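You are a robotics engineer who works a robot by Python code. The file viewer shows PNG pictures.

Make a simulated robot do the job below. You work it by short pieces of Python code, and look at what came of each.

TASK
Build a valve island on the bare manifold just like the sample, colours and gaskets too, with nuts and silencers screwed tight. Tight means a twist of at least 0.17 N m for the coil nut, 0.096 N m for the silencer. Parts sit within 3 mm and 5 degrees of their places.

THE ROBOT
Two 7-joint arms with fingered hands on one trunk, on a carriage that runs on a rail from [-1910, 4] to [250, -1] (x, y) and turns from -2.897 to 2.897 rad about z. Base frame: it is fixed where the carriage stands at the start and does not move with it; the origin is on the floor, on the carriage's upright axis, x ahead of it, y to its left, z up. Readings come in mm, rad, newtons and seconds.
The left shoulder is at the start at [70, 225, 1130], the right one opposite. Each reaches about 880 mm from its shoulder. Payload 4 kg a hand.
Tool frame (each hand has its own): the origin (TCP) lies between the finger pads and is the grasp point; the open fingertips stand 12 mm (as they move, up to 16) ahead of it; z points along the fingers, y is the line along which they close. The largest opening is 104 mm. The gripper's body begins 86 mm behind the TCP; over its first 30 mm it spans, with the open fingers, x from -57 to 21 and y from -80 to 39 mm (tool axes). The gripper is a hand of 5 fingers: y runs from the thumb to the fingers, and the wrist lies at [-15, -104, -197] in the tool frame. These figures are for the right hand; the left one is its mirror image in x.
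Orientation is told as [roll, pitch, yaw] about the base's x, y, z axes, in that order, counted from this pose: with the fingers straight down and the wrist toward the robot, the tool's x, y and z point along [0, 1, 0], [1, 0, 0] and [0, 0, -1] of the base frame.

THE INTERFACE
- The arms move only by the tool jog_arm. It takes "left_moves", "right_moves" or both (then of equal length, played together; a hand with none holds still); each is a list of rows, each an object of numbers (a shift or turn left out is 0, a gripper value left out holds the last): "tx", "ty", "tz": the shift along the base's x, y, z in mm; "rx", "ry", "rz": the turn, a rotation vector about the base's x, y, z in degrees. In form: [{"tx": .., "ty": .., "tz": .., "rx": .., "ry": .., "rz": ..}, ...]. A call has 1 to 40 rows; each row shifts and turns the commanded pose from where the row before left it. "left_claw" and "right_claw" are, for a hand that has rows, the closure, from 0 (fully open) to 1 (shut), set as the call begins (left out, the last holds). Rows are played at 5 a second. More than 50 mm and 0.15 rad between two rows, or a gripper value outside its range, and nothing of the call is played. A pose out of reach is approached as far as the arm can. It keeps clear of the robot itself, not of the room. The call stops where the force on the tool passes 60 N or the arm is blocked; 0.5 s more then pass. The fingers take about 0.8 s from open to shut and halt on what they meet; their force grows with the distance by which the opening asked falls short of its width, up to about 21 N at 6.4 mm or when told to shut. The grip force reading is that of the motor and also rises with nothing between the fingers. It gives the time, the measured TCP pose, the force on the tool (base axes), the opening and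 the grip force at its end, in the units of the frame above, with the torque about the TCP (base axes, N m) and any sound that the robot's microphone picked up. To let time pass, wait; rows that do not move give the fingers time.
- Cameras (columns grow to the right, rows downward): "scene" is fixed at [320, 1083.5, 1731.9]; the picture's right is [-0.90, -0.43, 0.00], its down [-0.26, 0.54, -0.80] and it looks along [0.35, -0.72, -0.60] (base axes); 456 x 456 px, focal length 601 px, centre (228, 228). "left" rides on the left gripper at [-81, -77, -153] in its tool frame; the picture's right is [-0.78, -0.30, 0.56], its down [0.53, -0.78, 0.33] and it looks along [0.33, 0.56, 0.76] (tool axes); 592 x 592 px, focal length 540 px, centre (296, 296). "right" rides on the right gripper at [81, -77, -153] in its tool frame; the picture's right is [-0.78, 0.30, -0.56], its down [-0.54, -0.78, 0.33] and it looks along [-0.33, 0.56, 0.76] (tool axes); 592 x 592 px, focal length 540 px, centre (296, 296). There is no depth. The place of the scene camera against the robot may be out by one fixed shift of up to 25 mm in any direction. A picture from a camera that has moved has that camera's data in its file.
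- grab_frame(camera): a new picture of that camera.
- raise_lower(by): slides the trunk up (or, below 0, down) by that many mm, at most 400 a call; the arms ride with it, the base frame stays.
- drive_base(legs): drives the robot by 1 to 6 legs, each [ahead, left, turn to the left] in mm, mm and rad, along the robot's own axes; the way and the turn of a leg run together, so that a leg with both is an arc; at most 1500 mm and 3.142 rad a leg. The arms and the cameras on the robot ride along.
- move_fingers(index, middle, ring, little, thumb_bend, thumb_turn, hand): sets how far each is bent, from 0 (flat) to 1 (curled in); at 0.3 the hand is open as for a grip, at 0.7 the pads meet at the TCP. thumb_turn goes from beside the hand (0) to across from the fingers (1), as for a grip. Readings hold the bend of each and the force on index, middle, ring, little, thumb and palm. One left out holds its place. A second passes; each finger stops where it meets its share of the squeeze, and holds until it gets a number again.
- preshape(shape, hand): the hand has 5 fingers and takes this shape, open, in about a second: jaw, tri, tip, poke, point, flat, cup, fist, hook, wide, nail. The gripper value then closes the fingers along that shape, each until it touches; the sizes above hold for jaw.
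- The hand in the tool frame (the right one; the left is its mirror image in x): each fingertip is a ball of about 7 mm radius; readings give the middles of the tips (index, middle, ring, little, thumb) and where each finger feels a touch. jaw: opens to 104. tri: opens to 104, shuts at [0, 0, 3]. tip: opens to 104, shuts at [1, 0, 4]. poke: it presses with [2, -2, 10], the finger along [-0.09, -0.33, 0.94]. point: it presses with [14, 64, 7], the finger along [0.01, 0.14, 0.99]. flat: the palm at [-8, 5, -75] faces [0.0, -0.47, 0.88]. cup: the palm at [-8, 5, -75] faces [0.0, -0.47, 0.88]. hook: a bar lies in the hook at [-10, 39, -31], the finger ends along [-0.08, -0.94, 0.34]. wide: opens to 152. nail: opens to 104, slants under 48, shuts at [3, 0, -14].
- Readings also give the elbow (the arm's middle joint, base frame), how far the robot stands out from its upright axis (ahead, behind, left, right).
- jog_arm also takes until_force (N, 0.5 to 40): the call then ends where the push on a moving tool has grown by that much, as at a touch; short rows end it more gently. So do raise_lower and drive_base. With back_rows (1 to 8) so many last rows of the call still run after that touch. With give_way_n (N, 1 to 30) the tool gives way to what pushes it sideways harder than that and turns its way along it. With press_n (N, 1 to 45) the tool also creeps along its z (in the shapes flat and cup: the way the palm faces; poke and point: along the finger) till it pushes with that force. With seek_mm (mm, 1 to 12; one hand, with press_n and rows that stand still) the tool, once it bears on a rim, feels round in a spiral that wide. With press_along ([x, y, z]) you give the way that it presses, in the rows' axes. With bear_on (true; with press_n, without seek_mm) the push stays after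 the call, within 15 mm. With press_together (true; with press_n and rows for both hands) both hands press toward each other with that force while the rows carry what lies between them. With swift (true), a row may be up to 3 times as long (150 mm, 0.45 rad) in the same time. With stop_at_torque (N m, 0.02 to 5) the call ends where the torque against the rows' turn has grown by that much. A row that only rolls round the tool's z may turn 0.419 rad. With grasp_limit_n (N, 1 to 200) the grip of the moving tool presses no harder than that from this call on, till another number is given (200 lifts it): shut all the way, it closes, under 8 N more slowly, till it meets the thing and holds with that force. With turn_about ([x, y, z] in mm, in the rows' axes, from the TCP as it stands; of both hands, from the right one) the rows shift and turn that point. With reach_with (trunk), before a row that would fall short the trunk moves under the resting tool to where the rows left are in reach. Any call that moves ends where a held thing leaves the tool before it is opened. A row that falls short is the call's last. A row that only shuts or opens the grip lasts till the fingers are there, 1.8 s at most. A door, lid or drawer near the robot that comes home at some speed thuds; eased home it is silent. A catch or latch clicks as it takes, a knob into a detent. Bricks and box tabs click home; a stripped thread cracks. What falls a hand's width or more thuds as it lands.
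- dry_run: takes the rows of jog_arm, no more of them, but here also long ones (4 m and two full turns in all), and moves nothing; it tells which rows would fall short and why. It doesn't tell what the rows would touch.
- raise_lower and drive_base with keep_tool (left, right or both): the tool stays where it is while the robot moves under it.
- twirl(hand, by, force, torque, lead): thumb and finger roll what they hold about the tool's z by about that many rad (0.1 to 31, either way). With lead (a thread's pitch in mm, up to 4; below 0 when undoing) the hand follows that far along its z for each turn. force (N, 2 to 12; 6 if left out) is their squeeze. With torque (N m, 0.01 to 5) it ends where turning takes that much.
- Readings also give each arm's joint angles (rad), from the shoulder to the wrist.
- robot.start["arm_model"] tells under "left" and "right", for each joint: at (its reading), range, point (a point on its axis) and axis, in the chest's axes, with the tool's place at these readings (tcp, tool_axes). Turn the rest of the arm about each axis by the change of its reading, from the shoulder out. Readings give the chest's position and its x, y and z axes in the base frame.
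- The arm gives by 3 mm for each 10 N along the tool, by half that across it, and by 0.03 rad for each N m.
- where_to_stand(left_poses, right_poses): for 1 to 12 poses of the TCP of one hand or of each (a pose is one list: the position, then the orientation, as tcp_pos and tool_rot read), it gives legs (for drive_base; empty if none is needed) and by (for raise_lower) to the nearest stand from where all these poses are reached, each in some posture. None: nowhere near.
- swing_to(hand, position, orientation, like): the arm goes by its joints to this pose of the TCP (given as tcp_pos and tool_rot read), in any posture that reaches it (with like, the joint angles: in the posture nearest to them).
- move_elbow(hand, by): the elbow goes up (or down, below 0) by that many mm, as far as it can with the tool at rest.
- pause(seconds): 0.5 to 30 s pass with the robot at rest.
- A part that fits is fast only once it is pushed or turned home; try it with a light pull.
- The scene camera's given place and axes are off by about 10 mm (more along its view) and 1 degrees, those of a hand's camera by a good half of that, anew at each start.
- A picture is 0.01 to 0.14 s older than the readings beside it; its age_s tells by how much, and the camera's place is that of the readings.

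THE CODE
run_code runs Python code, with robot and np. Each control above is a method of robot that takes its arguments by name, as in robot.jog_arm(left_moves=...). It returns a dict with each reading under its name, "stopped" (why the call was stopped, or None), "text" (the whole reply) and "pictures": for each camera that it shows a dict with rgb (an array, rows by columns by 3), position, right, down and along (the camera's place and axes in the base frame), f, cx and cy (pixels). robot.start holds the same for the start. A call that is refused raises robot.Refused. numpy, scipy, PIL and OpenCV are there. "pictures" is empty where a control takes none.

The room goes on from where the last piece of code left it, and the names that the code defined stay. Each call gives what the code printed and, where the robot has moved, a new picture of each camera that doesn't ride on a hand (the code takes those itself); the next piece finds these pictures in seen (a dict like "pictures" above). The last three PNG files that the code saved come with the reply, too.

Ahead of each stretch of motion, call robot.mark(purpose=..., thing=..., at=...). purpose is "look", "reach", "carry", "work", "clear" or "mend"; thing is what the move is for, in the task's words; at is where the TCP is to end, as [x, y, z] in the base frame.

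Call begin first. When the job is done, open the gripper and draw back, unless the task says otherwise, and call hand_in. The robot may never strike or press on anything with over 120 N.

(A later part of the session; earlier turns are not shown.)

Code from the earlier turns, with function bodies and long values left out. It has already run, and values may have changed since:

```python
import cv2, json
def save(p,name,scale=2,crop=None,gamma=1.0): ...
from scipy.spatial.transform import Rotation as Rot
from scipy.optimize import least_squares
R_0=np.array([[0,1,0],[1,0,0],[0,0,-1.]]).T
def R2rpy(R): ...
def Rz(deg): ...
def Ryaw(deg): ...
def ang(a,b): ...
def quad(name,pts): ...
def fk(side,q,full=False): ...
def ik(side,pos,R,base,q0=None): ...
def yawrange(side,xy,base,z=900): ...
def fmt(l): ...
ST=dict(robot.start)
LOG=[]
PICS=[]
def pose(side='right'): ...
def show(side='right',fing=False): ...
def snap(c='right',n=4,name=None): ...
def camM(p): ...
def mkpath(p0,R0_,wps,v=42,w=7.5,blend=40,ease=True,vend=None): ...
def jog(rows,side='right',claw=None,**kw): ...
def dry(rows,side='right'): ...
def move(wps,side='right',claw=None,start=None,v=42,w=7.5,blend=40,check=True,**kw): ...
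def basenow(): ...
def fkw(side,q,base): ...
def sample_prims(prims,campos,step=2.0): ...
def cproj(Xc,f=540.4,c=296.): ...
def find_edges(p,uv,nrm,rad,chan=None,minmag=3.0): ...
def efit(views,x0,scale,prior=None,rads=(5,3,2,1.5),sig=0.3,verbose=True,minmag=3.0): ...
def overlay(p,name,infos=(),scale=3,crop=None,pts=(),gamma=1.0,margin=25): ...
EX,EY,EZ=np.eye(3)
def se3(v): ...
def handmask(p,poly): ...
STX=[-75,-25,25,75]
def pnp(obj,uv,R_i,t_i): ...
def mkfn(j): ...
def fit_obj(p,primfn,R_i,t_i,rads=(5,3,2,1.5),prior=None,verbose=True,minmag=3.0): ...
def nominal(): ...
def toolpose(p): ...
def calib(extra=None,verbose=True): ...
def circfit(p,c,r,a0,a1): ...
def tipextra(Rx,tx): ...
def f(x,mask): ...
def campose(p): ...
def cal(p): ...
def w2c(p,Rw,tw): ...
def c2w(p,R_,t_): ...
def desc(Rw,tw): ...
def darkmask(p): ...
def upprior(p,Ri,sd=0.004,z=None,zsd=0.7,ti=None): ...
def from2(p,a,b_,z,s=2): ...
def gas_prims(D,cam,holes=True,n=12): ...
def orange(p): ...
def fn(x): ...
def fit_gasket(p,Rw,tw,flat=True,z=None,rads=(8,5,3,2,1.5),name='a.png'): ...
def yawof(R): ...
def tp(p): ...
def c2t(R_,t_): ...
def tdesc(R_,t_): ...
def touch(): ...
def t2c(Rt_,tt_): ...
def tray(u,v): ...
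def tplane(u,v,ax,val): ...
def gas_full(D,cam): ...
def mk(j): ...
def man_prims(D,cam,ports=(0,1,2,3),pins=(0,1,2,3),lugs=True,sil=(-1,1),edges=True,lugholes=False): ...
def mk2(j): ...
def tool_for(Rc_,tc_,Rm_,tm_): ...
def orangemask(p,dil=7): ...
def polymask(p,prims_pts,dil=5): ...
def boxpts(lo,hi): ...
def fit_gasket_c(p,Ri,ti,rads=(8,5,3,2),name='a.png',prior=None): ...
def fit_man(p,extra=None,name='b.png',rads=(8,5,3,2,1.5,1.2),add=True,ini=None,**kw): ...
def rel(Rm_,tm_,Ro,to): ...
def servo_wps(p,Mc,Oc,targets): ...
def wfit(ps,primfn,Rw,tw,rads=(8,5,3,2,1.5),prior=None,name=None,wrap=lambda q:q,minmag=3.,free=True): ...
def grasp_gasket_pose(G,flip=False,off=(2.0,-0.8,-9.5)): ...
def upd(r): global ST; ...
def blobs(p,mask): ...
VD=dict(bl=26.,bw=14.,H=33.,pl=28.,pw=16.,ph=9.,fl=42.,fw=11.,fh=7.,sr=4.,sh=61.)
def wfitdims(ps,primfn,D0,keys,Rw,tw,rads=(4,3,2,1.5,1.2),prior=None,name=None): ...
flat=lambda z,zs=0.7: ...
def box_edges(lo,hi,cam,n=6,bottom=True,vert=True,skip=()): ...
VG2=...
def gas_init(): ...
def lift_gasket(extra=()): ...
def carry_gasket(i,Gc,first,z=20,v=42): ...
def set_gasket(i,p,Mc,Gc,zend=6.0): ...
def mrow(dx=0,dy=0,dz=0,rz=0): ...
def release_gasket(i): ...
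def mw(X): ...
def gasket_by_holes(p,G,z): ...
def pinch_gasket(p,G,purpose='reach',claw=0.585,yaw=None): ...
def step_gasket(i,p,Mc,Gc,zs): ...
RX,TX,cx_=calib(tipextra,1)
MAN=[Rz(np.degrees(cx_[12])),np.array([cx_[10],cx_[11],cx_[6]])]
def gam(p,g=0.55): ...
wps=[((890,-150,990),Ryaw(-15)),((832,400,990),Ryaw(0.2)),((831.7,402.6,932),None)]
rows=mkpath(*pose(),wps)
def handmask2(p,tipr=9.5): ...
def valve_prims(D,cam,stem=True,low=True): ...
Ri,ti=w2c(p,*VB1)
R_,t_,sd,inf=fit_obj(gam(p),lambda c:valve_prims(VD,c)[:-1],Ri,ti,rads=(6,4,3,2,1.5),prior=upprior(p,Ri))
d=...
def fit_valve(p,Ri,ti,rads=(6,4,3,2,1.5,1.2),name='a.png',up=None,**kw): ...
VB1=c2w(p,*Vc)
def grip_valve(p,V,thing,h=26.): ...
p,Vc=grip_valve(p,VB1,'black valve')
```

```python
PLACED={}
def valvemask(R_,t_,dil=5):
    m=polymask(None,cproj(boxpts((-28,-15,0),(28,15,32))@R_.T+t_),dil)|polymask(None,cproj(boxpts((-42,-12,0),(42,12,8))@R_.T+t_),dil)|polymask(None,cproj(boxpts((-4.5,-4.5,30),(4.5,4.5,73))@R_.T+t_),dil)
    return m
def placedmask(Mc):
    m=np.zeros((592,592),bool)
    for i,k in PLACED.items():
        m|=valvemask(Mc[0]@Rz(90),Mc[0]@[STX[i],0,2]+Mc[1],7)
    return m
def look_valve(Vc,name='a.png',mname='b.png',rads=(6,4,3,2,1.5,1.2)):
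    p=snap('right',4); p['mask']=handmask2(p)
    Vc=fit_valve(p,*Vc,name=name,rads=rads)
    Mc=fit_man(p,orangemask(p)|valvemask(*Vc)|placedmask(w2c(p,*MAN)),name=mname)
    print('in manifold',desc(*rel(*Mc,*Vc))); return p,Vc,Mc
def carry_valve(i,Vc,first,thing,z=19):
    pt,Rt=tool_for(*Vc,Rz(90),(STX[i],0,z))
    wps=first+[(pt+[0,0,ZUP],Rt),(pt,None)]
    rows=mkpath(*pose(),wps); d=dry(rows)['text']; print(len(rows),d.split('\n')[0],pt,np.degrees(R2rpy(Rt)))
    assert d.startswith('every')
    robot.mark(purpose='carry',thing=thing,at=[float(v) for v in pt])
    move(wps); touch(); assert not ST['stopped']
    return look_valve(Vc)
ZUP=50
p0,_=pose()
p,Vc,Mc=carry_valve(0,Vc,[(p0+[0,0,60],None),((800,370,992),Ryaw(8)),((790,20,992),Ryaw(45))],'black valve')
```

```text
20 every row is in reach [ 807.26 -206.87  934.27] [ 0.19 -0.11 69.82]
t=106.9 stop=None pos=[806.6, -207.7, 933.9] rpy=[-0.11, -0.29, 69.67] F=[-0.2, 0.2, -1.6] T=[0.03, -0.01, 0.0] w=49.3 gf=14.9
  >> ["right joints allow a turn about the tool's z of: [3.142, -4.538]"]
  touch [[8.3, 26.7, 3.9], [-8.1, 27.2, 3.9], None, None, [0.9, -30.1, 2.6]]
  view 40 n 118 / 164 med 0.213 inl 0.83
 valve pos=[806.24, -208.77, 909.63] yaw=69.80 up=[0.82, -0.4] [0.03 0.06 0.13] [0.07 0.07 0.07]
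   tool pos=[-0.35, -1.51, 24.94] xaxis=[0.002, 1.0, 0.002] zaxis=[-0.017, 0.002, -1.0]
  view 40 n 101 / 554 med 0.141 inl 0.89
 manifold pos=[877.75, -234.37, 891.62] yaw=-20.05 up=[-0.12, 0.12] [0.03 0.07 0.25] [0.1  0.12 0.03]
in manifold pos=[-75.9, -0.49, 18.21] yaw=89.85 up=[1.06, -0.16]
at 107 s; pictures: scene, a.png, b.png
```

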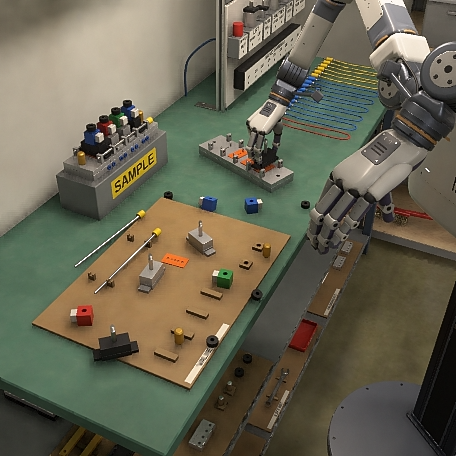

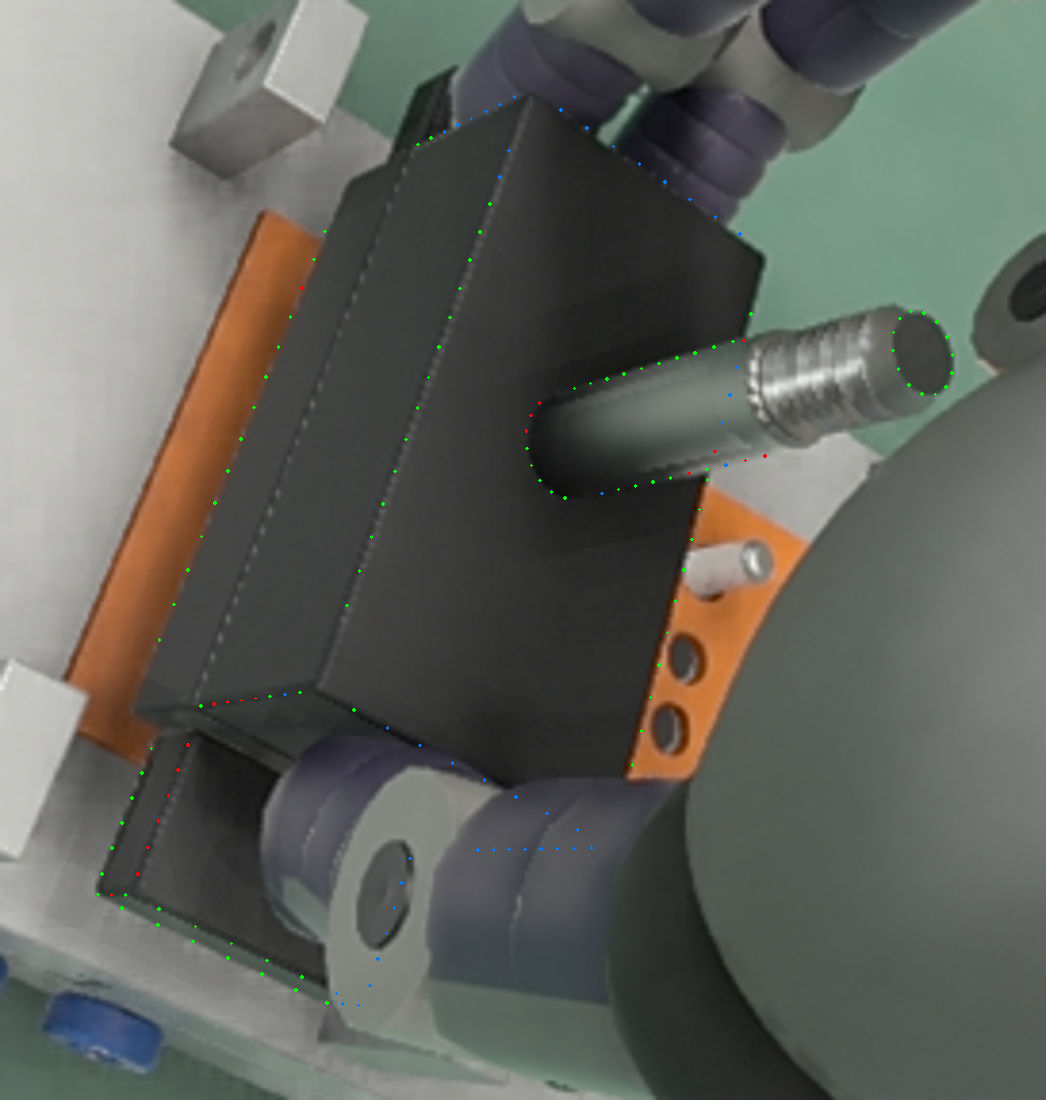

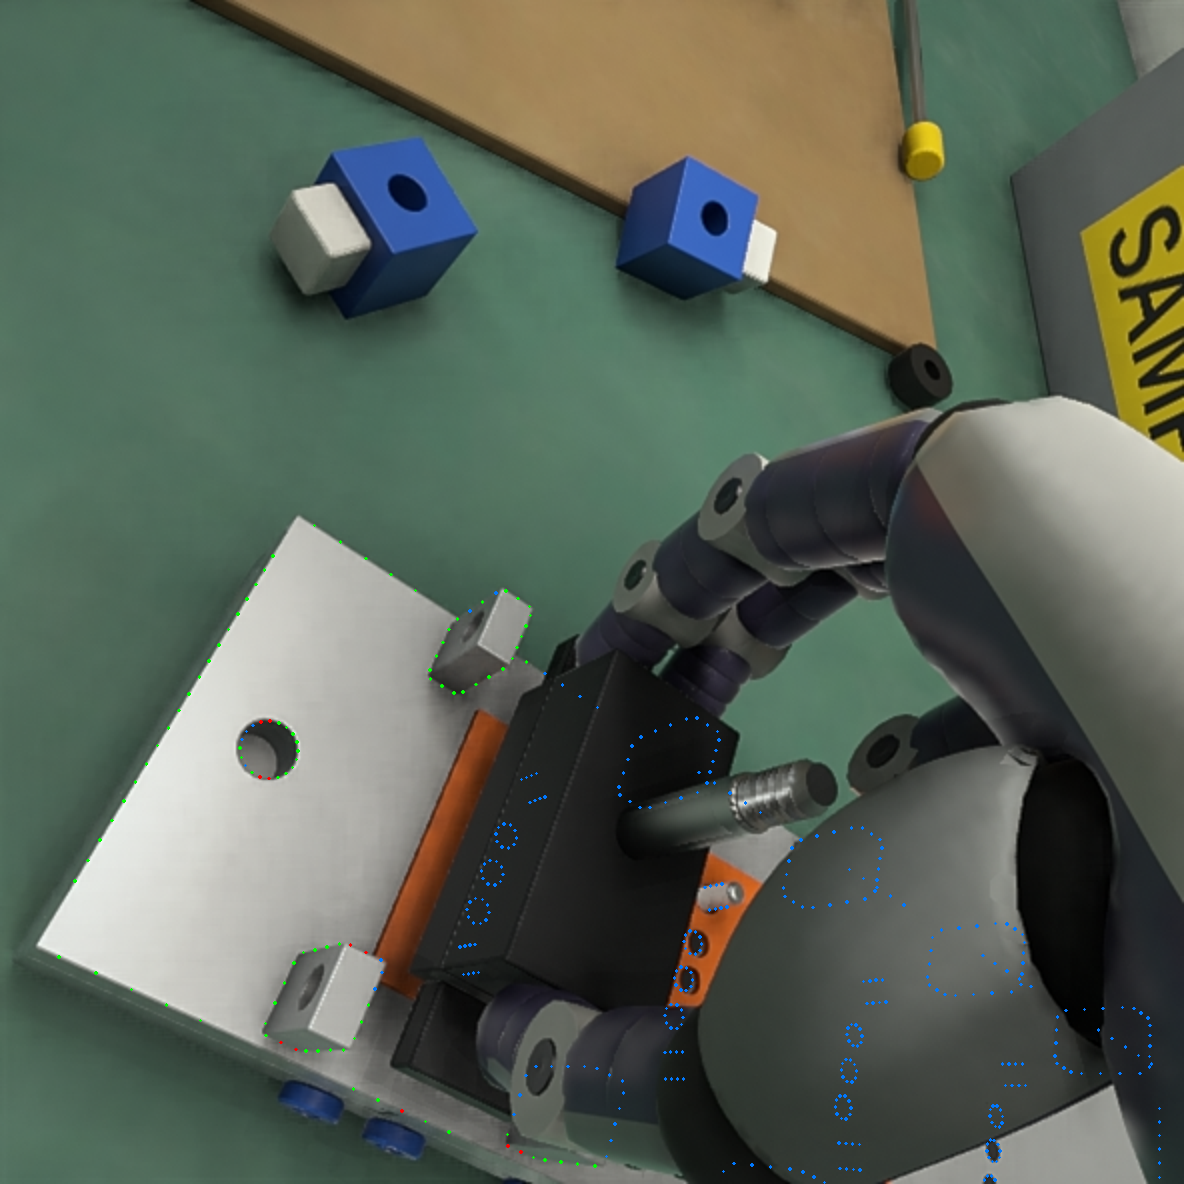

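```python
def step_valve(i,p,Mc,Vc,zs,thing,uf=6,v=4):
    st,wps=servo_wps(p,Mc,Vc,[(Rz(90),(STX[i],0,z)) for z in zs])
    robot.mark(purpose='carry',thing=thing,at=[float(v) for v in wps[-1][0]])
    kw={} if uf is None else dict(until_force=uf)
    move(wps,start=st,v=v,w=2,blend=2.5,**kw)
    return look_valve(Vc,mname=None)
p,Vc,Mc=step_valve(0,p,Mc,Vc,[15.5,1.0],'black valve')
```

```text
t=108.3 stop=None pos=[805.9, -206.9, 918.7] rpy=[-0.92, -0.17, 69.9] F=[1.2, -0.3, 2.0] T=[0.0, 0.0, 0.0] w=49.3 gf=14.9
  >> ["right joints allow a turn about the tool's z of: [0.524, -4.538]"]
  view 41 n 116 / 164 med 0.282 inl 0.79
 valve pos=[806.38, -208.79, 894.83] yaw=70.29 up=[-0.06, 0.05] [0.04 0.07 0.15] [0.08 0.09 0.07]
   tool pos=[-0.57, -1.69, 24.64] xaxis=[0.008, 1.0, 0.002] zaxis=[-0.014, 0.002, -1.0]
  view 41 n 100 / 554 med 0.136 inl 0.88
 manifold pos=[877.44, -235.08, 891.08] yaw=-20.08 up=[0.07, 0.1] [0.03 0.07 0.18] [0.09 0.09 0.03]
in manifold pos=[-75.77, 0.29, 3.71] yaw=90.36 up=[-0.1, -0.1]
at 108 s; pictures: scene, a.png
```

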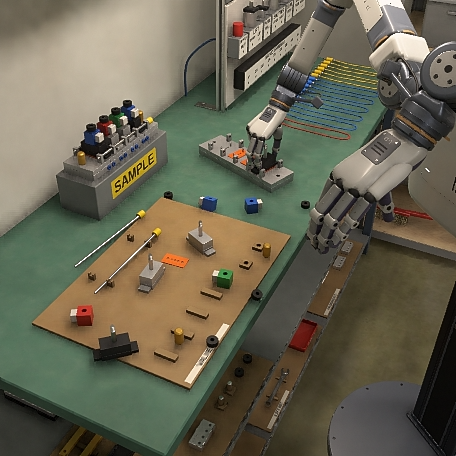

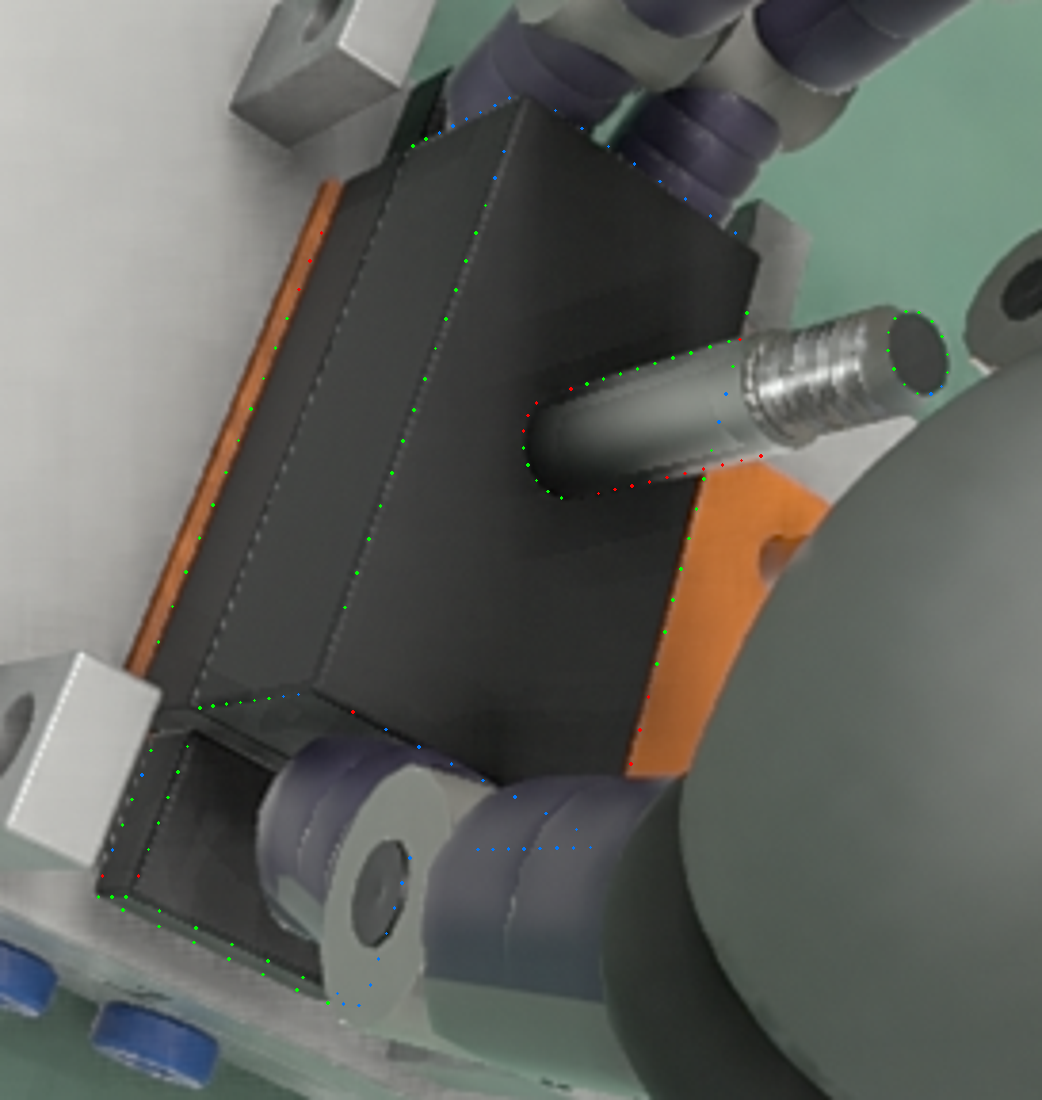

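```python
def extra(r): print('  >>',[l for l in r['text'].split('\n') if not l.startswith(('left_','right_','t:','trunk','robot x','stands','chest','right joints'))])
p0,_=pose(); robot.mark(purpose='work',thing='black valve',at=[float(v) for v in p0])
r=jog([{}]*4,press_n=10); show(); extra(r); touch()
p,Vc,Mc=look_valve(Vc,mname=None)
```

```text
t=109.4 stop=None pos=[806.0, -207.3, 918.4] rpy=[-1.03, -0.17, 69.9] F=[1.3, -1.6, 9.3] T=[0.0, 0.0, 0.03] w=49.4 gf=15.3
  >> []
  touch [[9.1, 27.2, 4.5], [-7.4, 27.1, 3.6], None, None, [0.3, -29.3, 2.8]]
  view 42 n 116 / 164 med 0.258 inl 0.78
 valve pos=[807.02, -208.66, 895.23] yaw=70.19 up=[-0.28, -0.07] [0.04 0.07 0.18] [0.08 0.1  0.08]
   tool pos=[-0.54, -1.89, 23.54] xaxis=[0.006, 1.0, -0.001] zaxis=[-0.013, -0.001, -1.0]
  view 42 n 98 / 554 med 0.114 inl 0.88
 manifold pos=[878.18, -234.93, 891.4] yaw=-20.07 up=[-0.03, 0.19] [0.03 0.08 0.16] [0.09 0.08 0.04]
in manifold pos=[-75.84, 0.24, 3.96] yaw=90.26 up=[-0.14, -0.33]
at 109 s; pictures: scene, a.png
```

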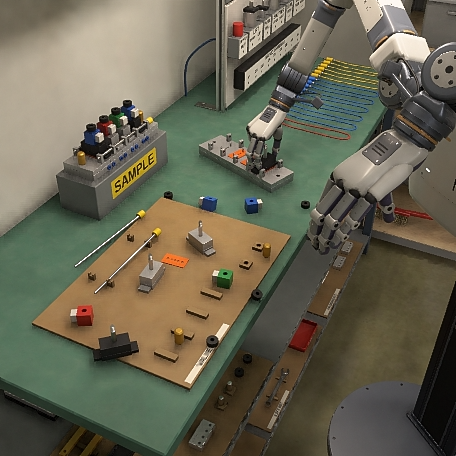

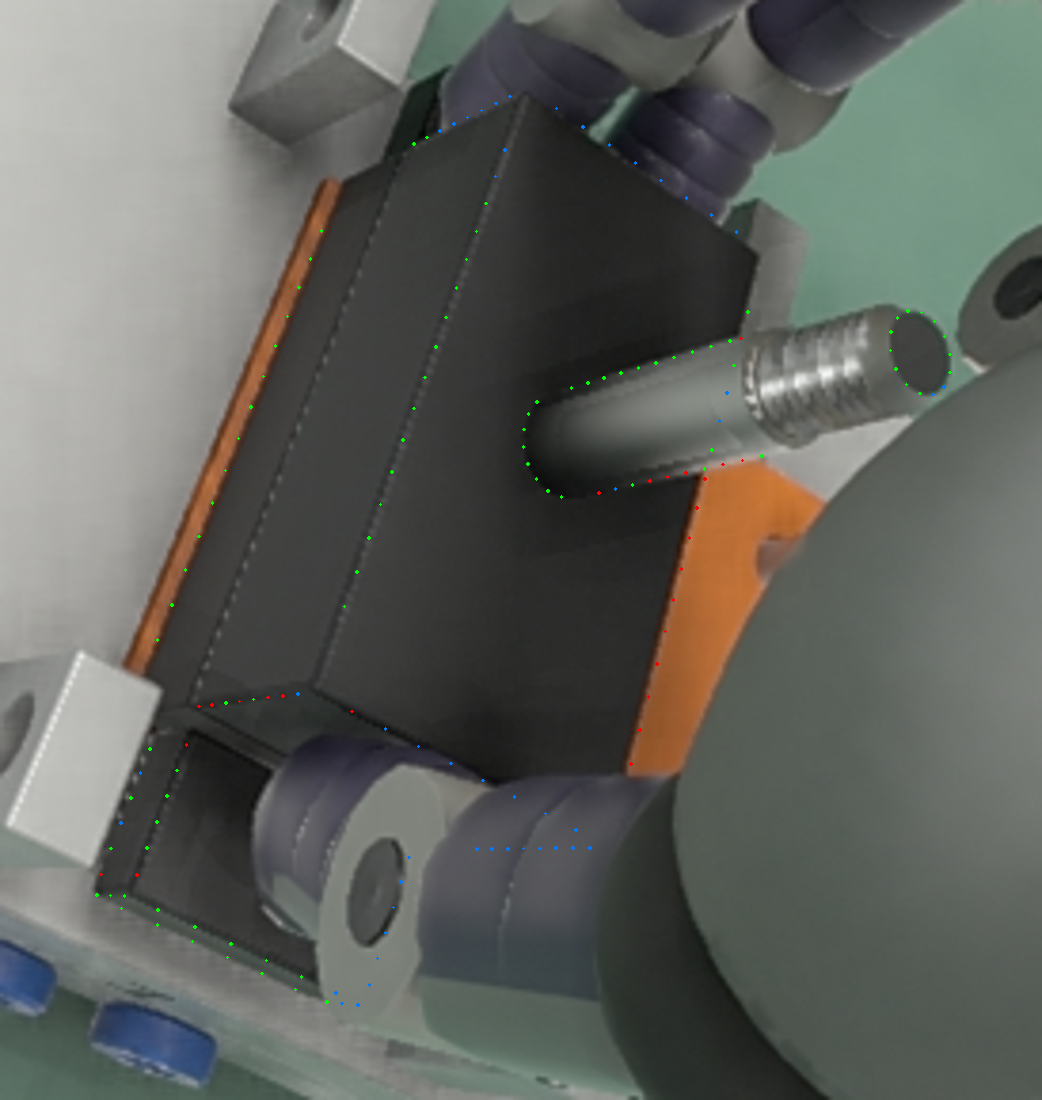

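```python
def release_valve(i,thing,up=78):
    p0,_=pose(); robot.mark(purpose='clear',thing=thing,at=[float(p0[0]),float(p0[1]),float(p0[2]+up)])
    r=jog([{'tz':1.5},{}],claw=0.29); PLACED[i]=thing; show()
release_valve(0,'black valve')
p0,_=pose()
robot.mark(purpose='reach',thing='grey valve',at=[856,292,932])
wps=[(p0+[0,0,75],None),((845,200,992),Ryaw(90)),((856,292,988),Ryaw(94.8)),((856,292,932),None)]
rows=mkpath(*pose(),wps); d=dry(rows)['text']; print(len(rows),d)
if d.startswith('every'):
    move(wps); p=snap('right',4); p['mask']=handmask2(p)
    Vc=fit_valve(p,*w2c(p,*VG2),up=0.004); VG2=c2w(p,*Vc); save(p,'r.png',2)
```

```text
t=110.8 stop=None pos=[806.5, -206.1, 916.6] rpy=[-0.92, -0.06, 69.9] F=[0.4, -0.5, -0.5] T=[0.02, 0.0, 0.02] w=74.6 gf=0.1
17 every row is in reach
right fingertips at the last pose, as now bent (base frame): [[844.0, 334.0, 927.0], [861.0, 336.0, 927.0], [882.0, 286.0, 987.0], [893.0, 286.0, 993.0], [860.0, 246.0, 928.0]]
t=114.7 stop=None pos=[854.7, 295.6, 930.8] rpy=[-0.34, 0.29, 94.77] F=[-0.4, -0.2, 0.2] T=[0.0, -0.04, -0.02] w=74.9 gf=0.0
  >> ["right joints allow a turn about the tool's z of: [0.175, -0.175]"]
  view 43 n 148 / 164 med 0.219 inl 0.86
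 valve pos=[856.56, 293.07, 870.17] yaw=94.94 up=[0.02, 0.11] [0.04 0.05 0.14] [0.06 0.06 0.06]
   tool pos=[-1.39, -2.57, 60.71] xaxis=[0.004, 1.0, -0.003] zaxis=[-0.005, -0.003, -1.0]
at 115 s; pictures: scene, a.png, r.png
```

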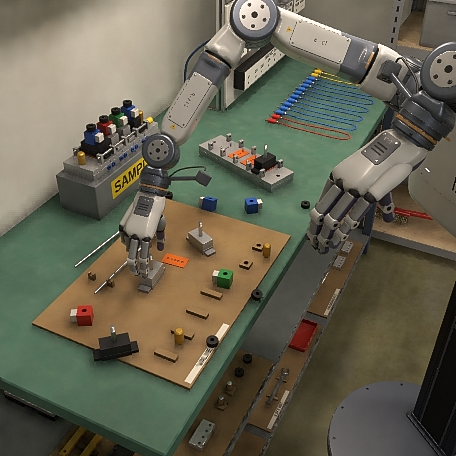

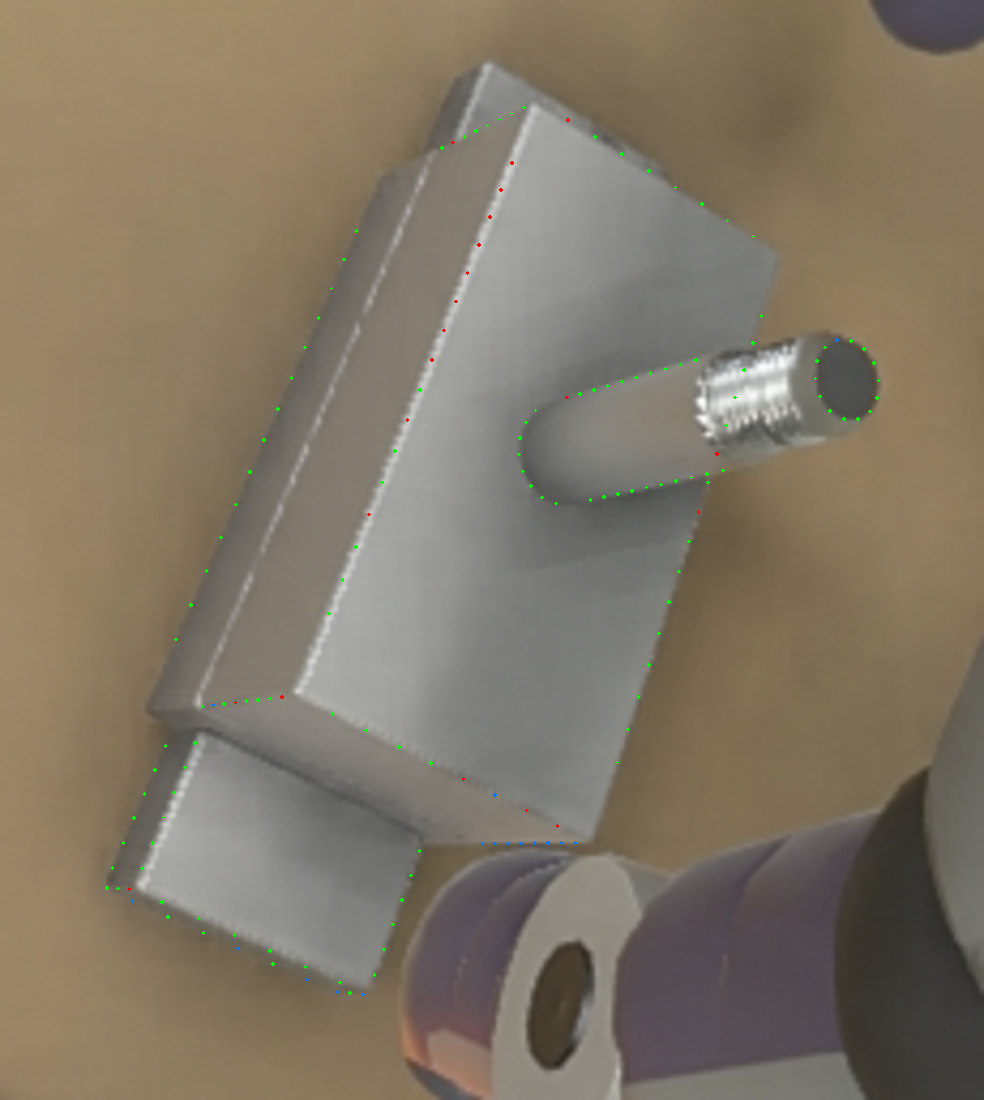

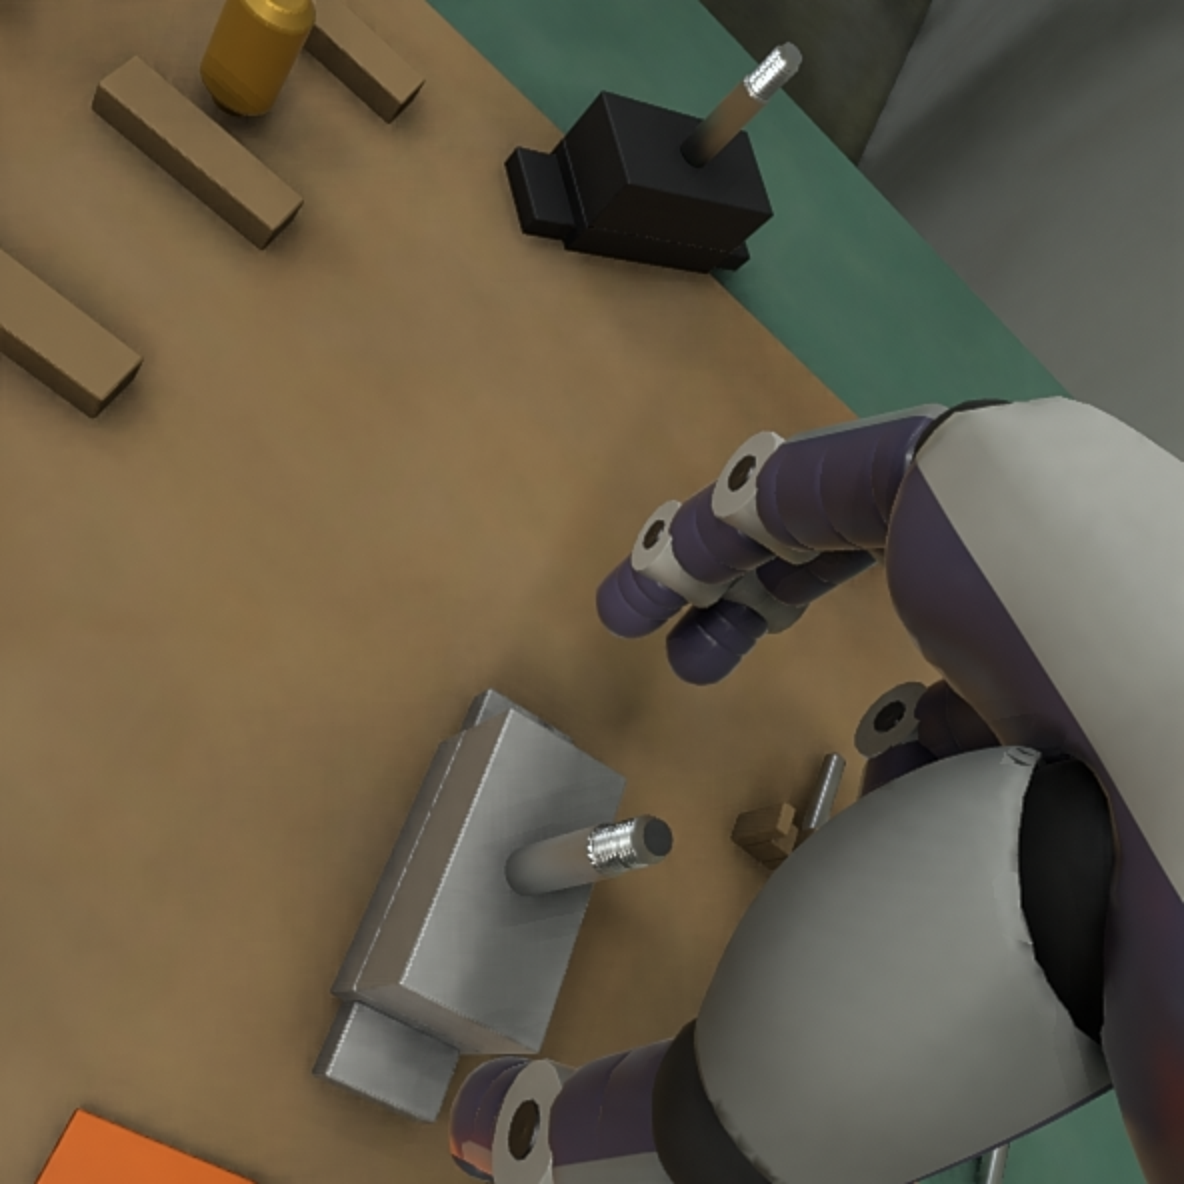

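```python
p,Vc=grip_valve(p,VG2,'grey valve',h=26.5)
ff=ST['right_finger forces']; assert min(ff[0],ff[1])>4
p0,_=pose()
p,Vc,Mc=carry_valve(1,Vc,[(p0+[0,0,55],None),((872,220,985),Ryaw(90)),((872,-100,990),Ryaw(72))],'grey valve')
```

```text
t=115.7 stop=None pos=[856.3, 290.4, 911.0] rpy=[0.0, -0.17, 95.23] F=[-0.5, -0.1, -0.6] T=[-0.05, 0.02, 0.03] w=74.9 gf=0.1
  >> ['right hand out of reach, approached as far as the arm can: row 2 (row 2: joint 1, 2 at its end (1 is at the shoulder); short by 8.0 mm and 0.0 rad)', "right joints allow a turn about the tool's z of: [0.175, 0.0]"]
t=118.8 stop=None pos=[856.3, 290.3, 911.2] rpy=[0.0, -0.17, 95.23] F=[-0.8, -0.4, 2.2] T=[-0.03, -0.02, -0.02] w=0.0 gf=14.3
  tips=[[8.7, 4.3, 4.2], [-9.6, 8.9, 3.7], [-25.3, -6.8, -57.1], [-35.8, -8.1, -61.7], [0.6, -8.5, 2.4]] ff=[4.8, 3.7, 0.1, 0.1, 7.2, 0.1] bend=[0.69, 0.69, 0.96, 0.97, 0.7, 1.0] q=[-1.155, 2.557, 0.305, 1.436, 0.333, 0.337, 1.559] elbow=[776.1, -5.0, 1340.3]
  touch [[4.5, 3.3, 6.4], [-4.2, 6.1, 4.9], None, None, [-0.4, -1.9, 2.9]]
  view 44 n 95 / 164 med 0.21 inl 0.84
 valve pos=[855.55, 292.48, 869.6] yaw=94.79 up=[-0.09, -0.17] [0.05 0.1  0.26] [0.08 0.1  0.07]
   tool pos=[0.08, 1.55, 42.54] xaxis=[-0.008, 1.0, 0.0] zaxis=[0.003, 0.001, -1.0]
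Traceback (most recent call last):
  File "code67", line 3, in <module>
    ff=ST['right_finger forces']; assert min(ff[0],ff[1])>4
                                         ^^^^^^^^^^^^^^^^^^
AssertionError
at 119 s; pictures: scene, a.png
```

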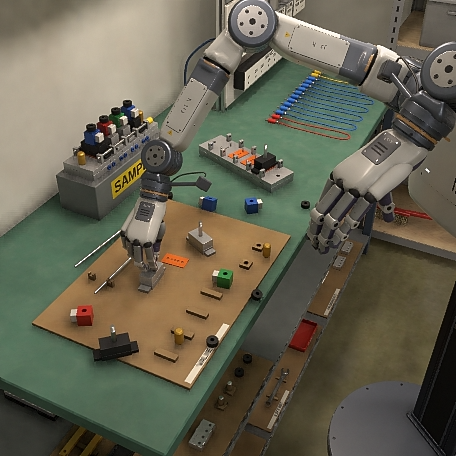

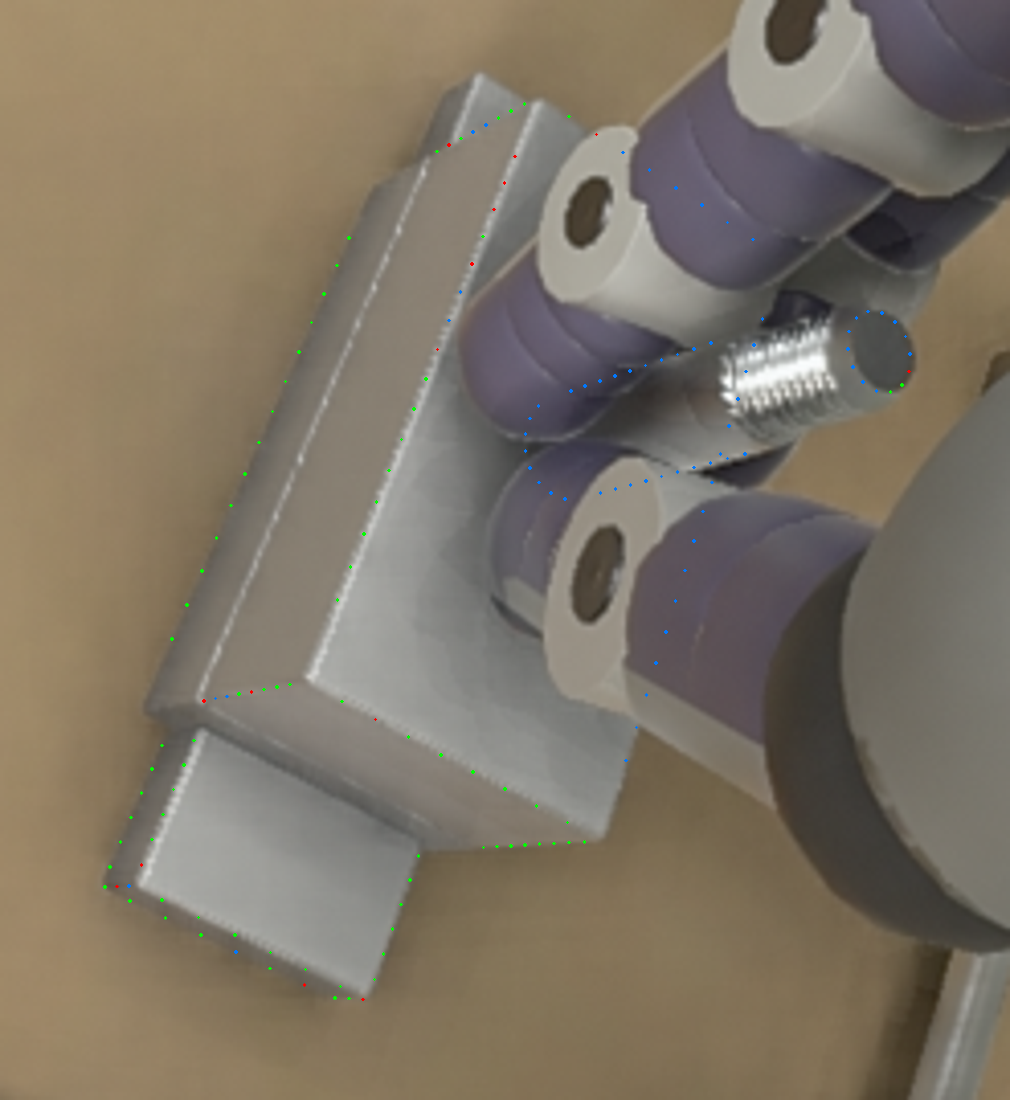

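```python
robot.mark(purpose='mend',thing='grey valve',at=[856,292,911])
r=jog([{}],claw=0.28); show(fing=True)
b=basenow(); q0=np.array(ST['right_joint angles']); P0,R0w,pts=fkw('right',q0,b); print(P0,pose()[0])
def selfmotion(q0,b,dirn,steps=30):
    P0,R0w,pts=fkw('right',q0,b); S_,W_=pts[1],pts[5]; ax=(W_-S_)/np.linalg.norm(W_-S_); E0=pts[3]; q=q0.copy(); out=[]
    for k in range(1,steps+1):
        Et=S_+Rot.from_rotvec(ax*np.radians(5*k*dirn)).apply(E0-S_)
        def f(q):
            a,R_,pp=fkw('right',q,b); return np.r_[a-P0,200*Rot.from_matrix(R_@R0w.T).as_rotvec(),0.3*(pp[3]-Et)]
        q=least_squares(f,q).x; out.append((5*k*dirn,q.copy(),fkw('right',q,b)[2][3]))
    return out
for dirn in(1,-1):
    for o in selfmotion(q0,b,dirn,20)[1::2]: print(o)
print([ (l['t'],l['right_joint angles']) for l in LOG[-14:]])
```

```text
t=120.6 stop=None pos=[858.0, 290.6, 912.3] rpy=[0.0, -0.17, 95.23] F=[-0.1, 1.2, -0.2] T=[-0.03, -0.03, 0.02] w=81.1 gf=0.1
  tips=[[8.0, 57.9, 1.7], [-10.1, 58.0, 1.5], [-25.5, -7.2, -55.8], [-35.8, -8.1, -61.7], [-0.5, -46.5, 3.1]] ff=[4.9, 5.8, 0.1, 0.0, 0.0, 0.1] bend=[0.34, 0.32, 0.95, 0.96, 0.42, 0.98] q=[-1.157, 2.559, 0.305, 1.433, 0.333, 0.337, 1.559] elbow=[776.1, -5.0, 1340.3]
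[856.96 292.03 913.16] [858.  290.6 912.3]
(10, array([-1.21,  2.46,  0.47,  1.43, -0.14,  0.33,  1.92]), array([ 785.14,  -31.4 , 1322.63]))
(20, array([-1.29,  2.36,  0.66,  1.43, -0.58,  0.37,  2.25]), array([ 793.58,  -55.51, 1298.55]))
(30, array([-1.4 ,  2.28,  0.88,  1.43, -0.91,  0.45,  2.47]), array([ 798.57,  -76.26, 1270.68]))
(40, array([-1.55,  2.22,  1.13,  1.43, -1.15,  0.55,  2.6 ]), array([ 799.97,  -93.04, 1239.87]))
(50, array([-1.73,  2.19,  1.41,  1.43, -1.33,  0.66,  2.66]), array([ 797.72, -105.32, 1207.06]))
(60, array([-1.92,  2.19,  1.7 ,  1.43, -1.48,  0.78,  2.69]), array([ 791.91, -112.73, 1173.24]))
(70, array([-2.1 ,  2.22,  1.98,  1.43, -1.61,  0.89,  2.7 ]), array([ 782.7 , -115.05, 1139.44]))
(80, array([-2.26,  2.27,  2.23,  1.43, -1.73,  1.01,  2.68]), array([ 770.38, -112.21, 1106.69]))
(90, array([-2.38,  2.35,  2.46,  1.43, -1.85,  1.13,  2.65]), array([ 755.32, -104.29, 1075.98]))
(100, array([-2.46,  2.44,  2.65,  1.43, -1.96,  1.24,  2.61]), array([ 737.98,  -91.53, 1048.25]))
(-10, array([-1.13,  2.67,  0.16,  1.43,  0.73,  0.4 ,  1.27]), array([ 759.05,   23.87, 1356.65]))
(-20, array([-1.12,  2.78,  0.02,  1.43,  1.02,  0.49,  1.1 ]), array([ 742.2 ,   53.36, 1365.55]))
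(-30, array([-1.12,  2.89, -0.12,  1.43,  1.23,  0.59,  1.  ]), array([ 723.46,   82.88, 1368.63]))
(-40, array([-1.14,  3.  , -0.25,  1.43,  1.4 ,  0.71,  0.95]), array([ 703.4 ,  111.56, 1365.79]))
(-50, array([-1.18,  3.1 , -0.38,  1.43,  1.54,  0.83,  0.93]), array([ 682.65,  138.51, 1357.12]))
(-60, array([-1.23,  3.2 , -0.51,  1.43,  1.67,  0.94,  0.94]), array([ 661.82,  162.92, 1342.89]))
(-70, array([-1.29,  3.3 , -0.65,  1.43,  1.78,  1.06,  0.96]), array([ 641.54,  184.05, 1323.52]))
(-80, array([-1.36,  3.38, -0.8 ,  1.43,  1.9 ,  1.17,  0.99]), array([ 622.45,  201.25, 1299.61]))
(-90, array([-1.45,  3.45, -0.96,  1.43,  2.01,  1.28,  1.04]), array([ 605.1 ,  214.01, 1271.88]))
(-100, array([-1.55,  3.51, -1.13,  1.43,  2.12,  1.39,  1.1 ]), array([ 590.04,  221.93, 1241.17]))
[(91.9, [0.595, 1.988, -1.536, 1.969, 0.501, -0.661, 2.124]), (93.2, [0.546, 2.131, -1.408, 2.051, 0.681, -0.648, 1.986]), (94.1, [0.548, 2.131, -1.408, 2.051, 0.679, -0.646, 1.986]), (99.0, [1.054, 0.326, -1.018, 1.241, 0.33, -1.702, 1.494]), (100.0, [1.007, 0.3, -1.03, 1.175, 0.293, -1.63, 1.522]), (102.4, [1.007, 0.302, -1.03, 1.175, 0.293, -1.63, 1.522]), (106.9, [0.258, 2.196, -1.529, 1.939, 0.642, 0.564, 0.677]), (108.3, [0.291, 2.159, -1.552, 1.936, 0.654, 0.522, 0.635]), (109.4, [0.293, 2.155, -1.553, 1.932, 0.656, 0.522, 0.632]), (110.8, [0.293, 2.15, -1.555, 1.93, 0.656, 0.52, 0.632]), (114.7, [-1.124, 2.536, 0.347, 1.457, 0.115, 0.326, 1.772]), (115.7, [-1.155, 2.557, 0.305, 1.436, 0.335, 0.335, 1.557]), (118.8, [-1.155, 2.557, 0.305, 1.436, 0.333, 0.337, 1.559]), (120.6, [-1.157, 2.559, 0.305, 1.433, 0.333, 0.337, 1.559])]
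at 121 s; pictures: scene
```

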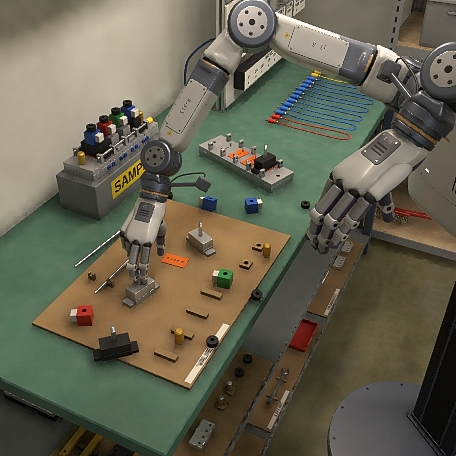

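```python
touch(); p=snap('right',4); save(p,'r.png',2); S1=snap('scene',6); save(S1,'s.png',9,(95,220,205,335))
```

```text
touch [[3.6, 60.4, 2.1], [-5.7, 60.2, -2.4], None, None, None]
at 121 s; pictures: r.png, s.png
```

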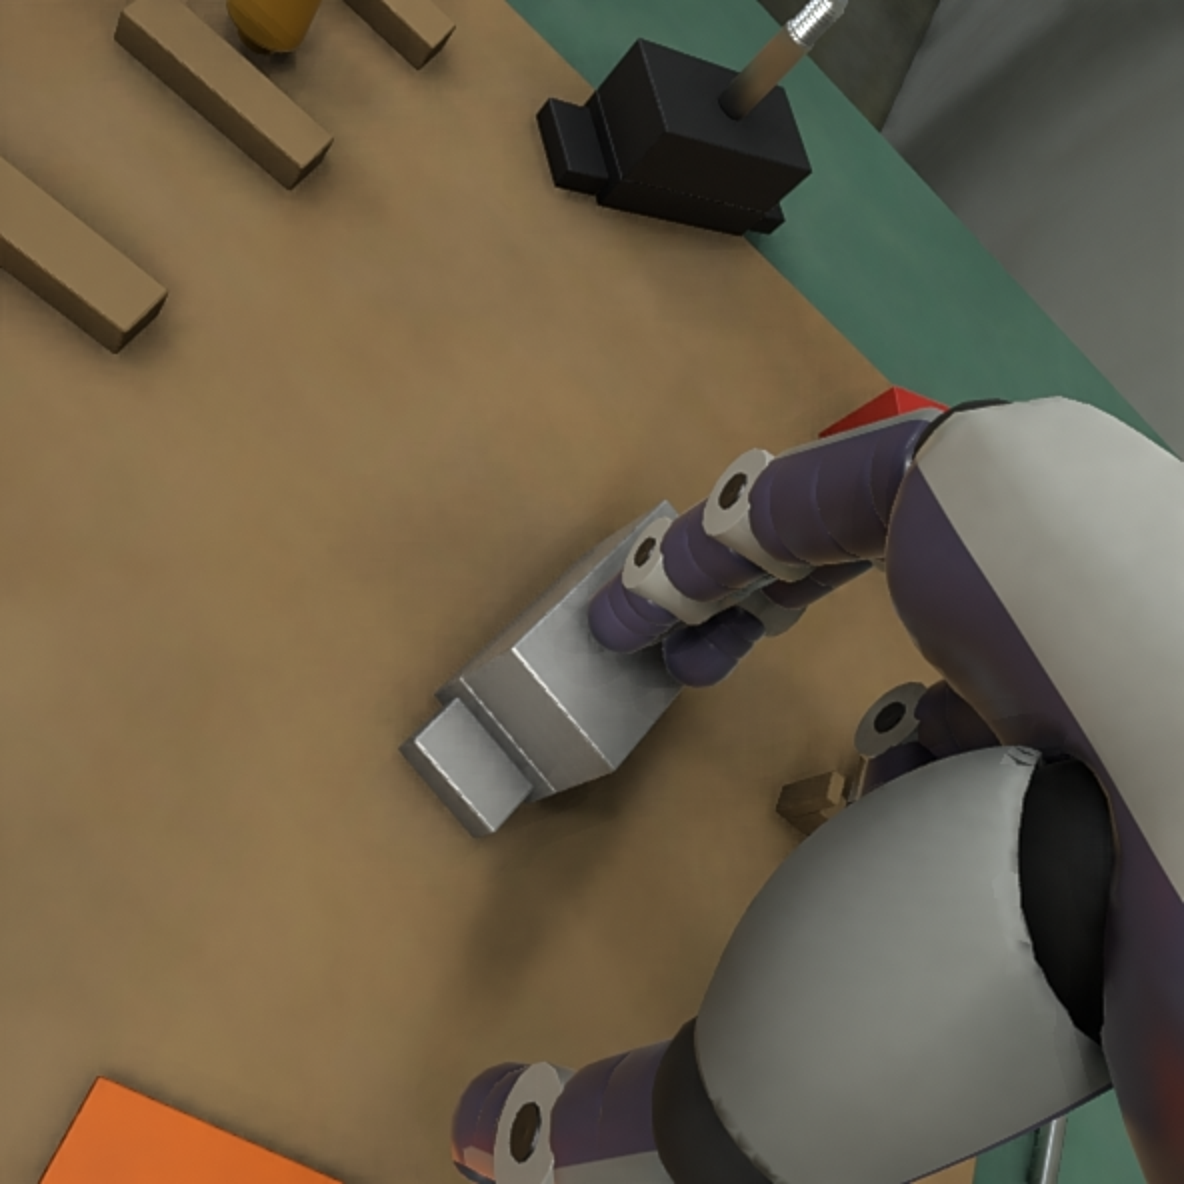

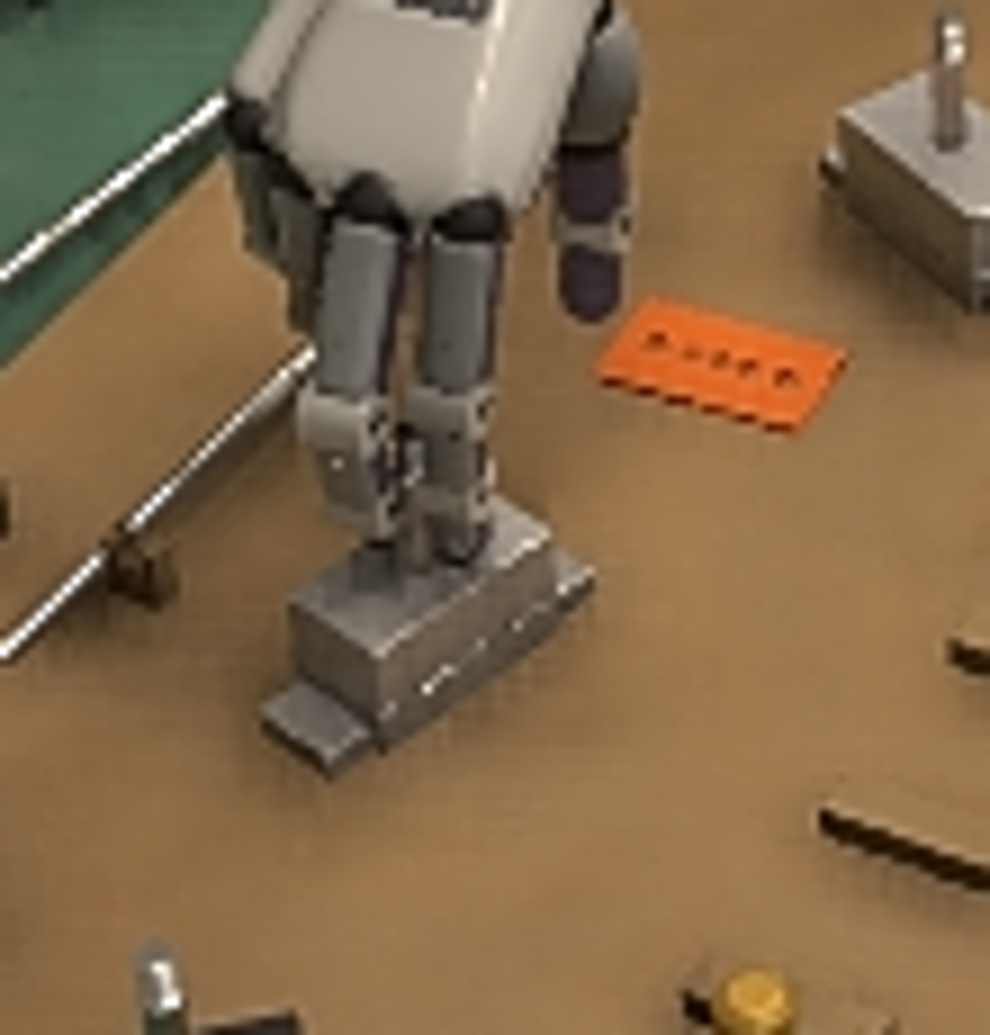

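```python
robot.mark(purpose='mend',thing='grey valve',at=[858,291,912])
r=upd(robot.move_fingers(middle=0.5,hand='right')); show(fing=True); touch(); extra(r)
p=snap('right',4); save(p,'r.png',2); S1=snap('scene',6); save(S1,'s.png',9,(95,220,205,335))
```

```text
t=122.6 stop=None pos=[857.5, 290.1, 912.5] rpy=[0.0, -0.29, 95.23] F=[-0.9, 0.0, 1.8] T=[-0.01, 0.0, 0.03] w=70.2 gf=1.5
  tips=[[7.0, 38.9, 5.2], [-12.2, 38.3, 3.4], [-25.5, -7.2, -55.8], [-35.8, -8.1, -61.7], [-0.5, -46.5, 3.1]] ff=[1.1, 1.2, 0.1, 0.0, 0.0, 0.0] bend=[0.45, 0.45, 0.95, 0.96, 0.4, 0.99] q=[-1.157, 2.555, 0.307, 1.435, 0.333, 0.337, 1.557] elbow=[774.9, -7.7, 1340.2]
  touch [[5.6, 44.9, 7.2], [-8.0, 40.4, 8.7], None, None, None]
  >> []
at 123 s; pictures: scene, r.png, s.png
```

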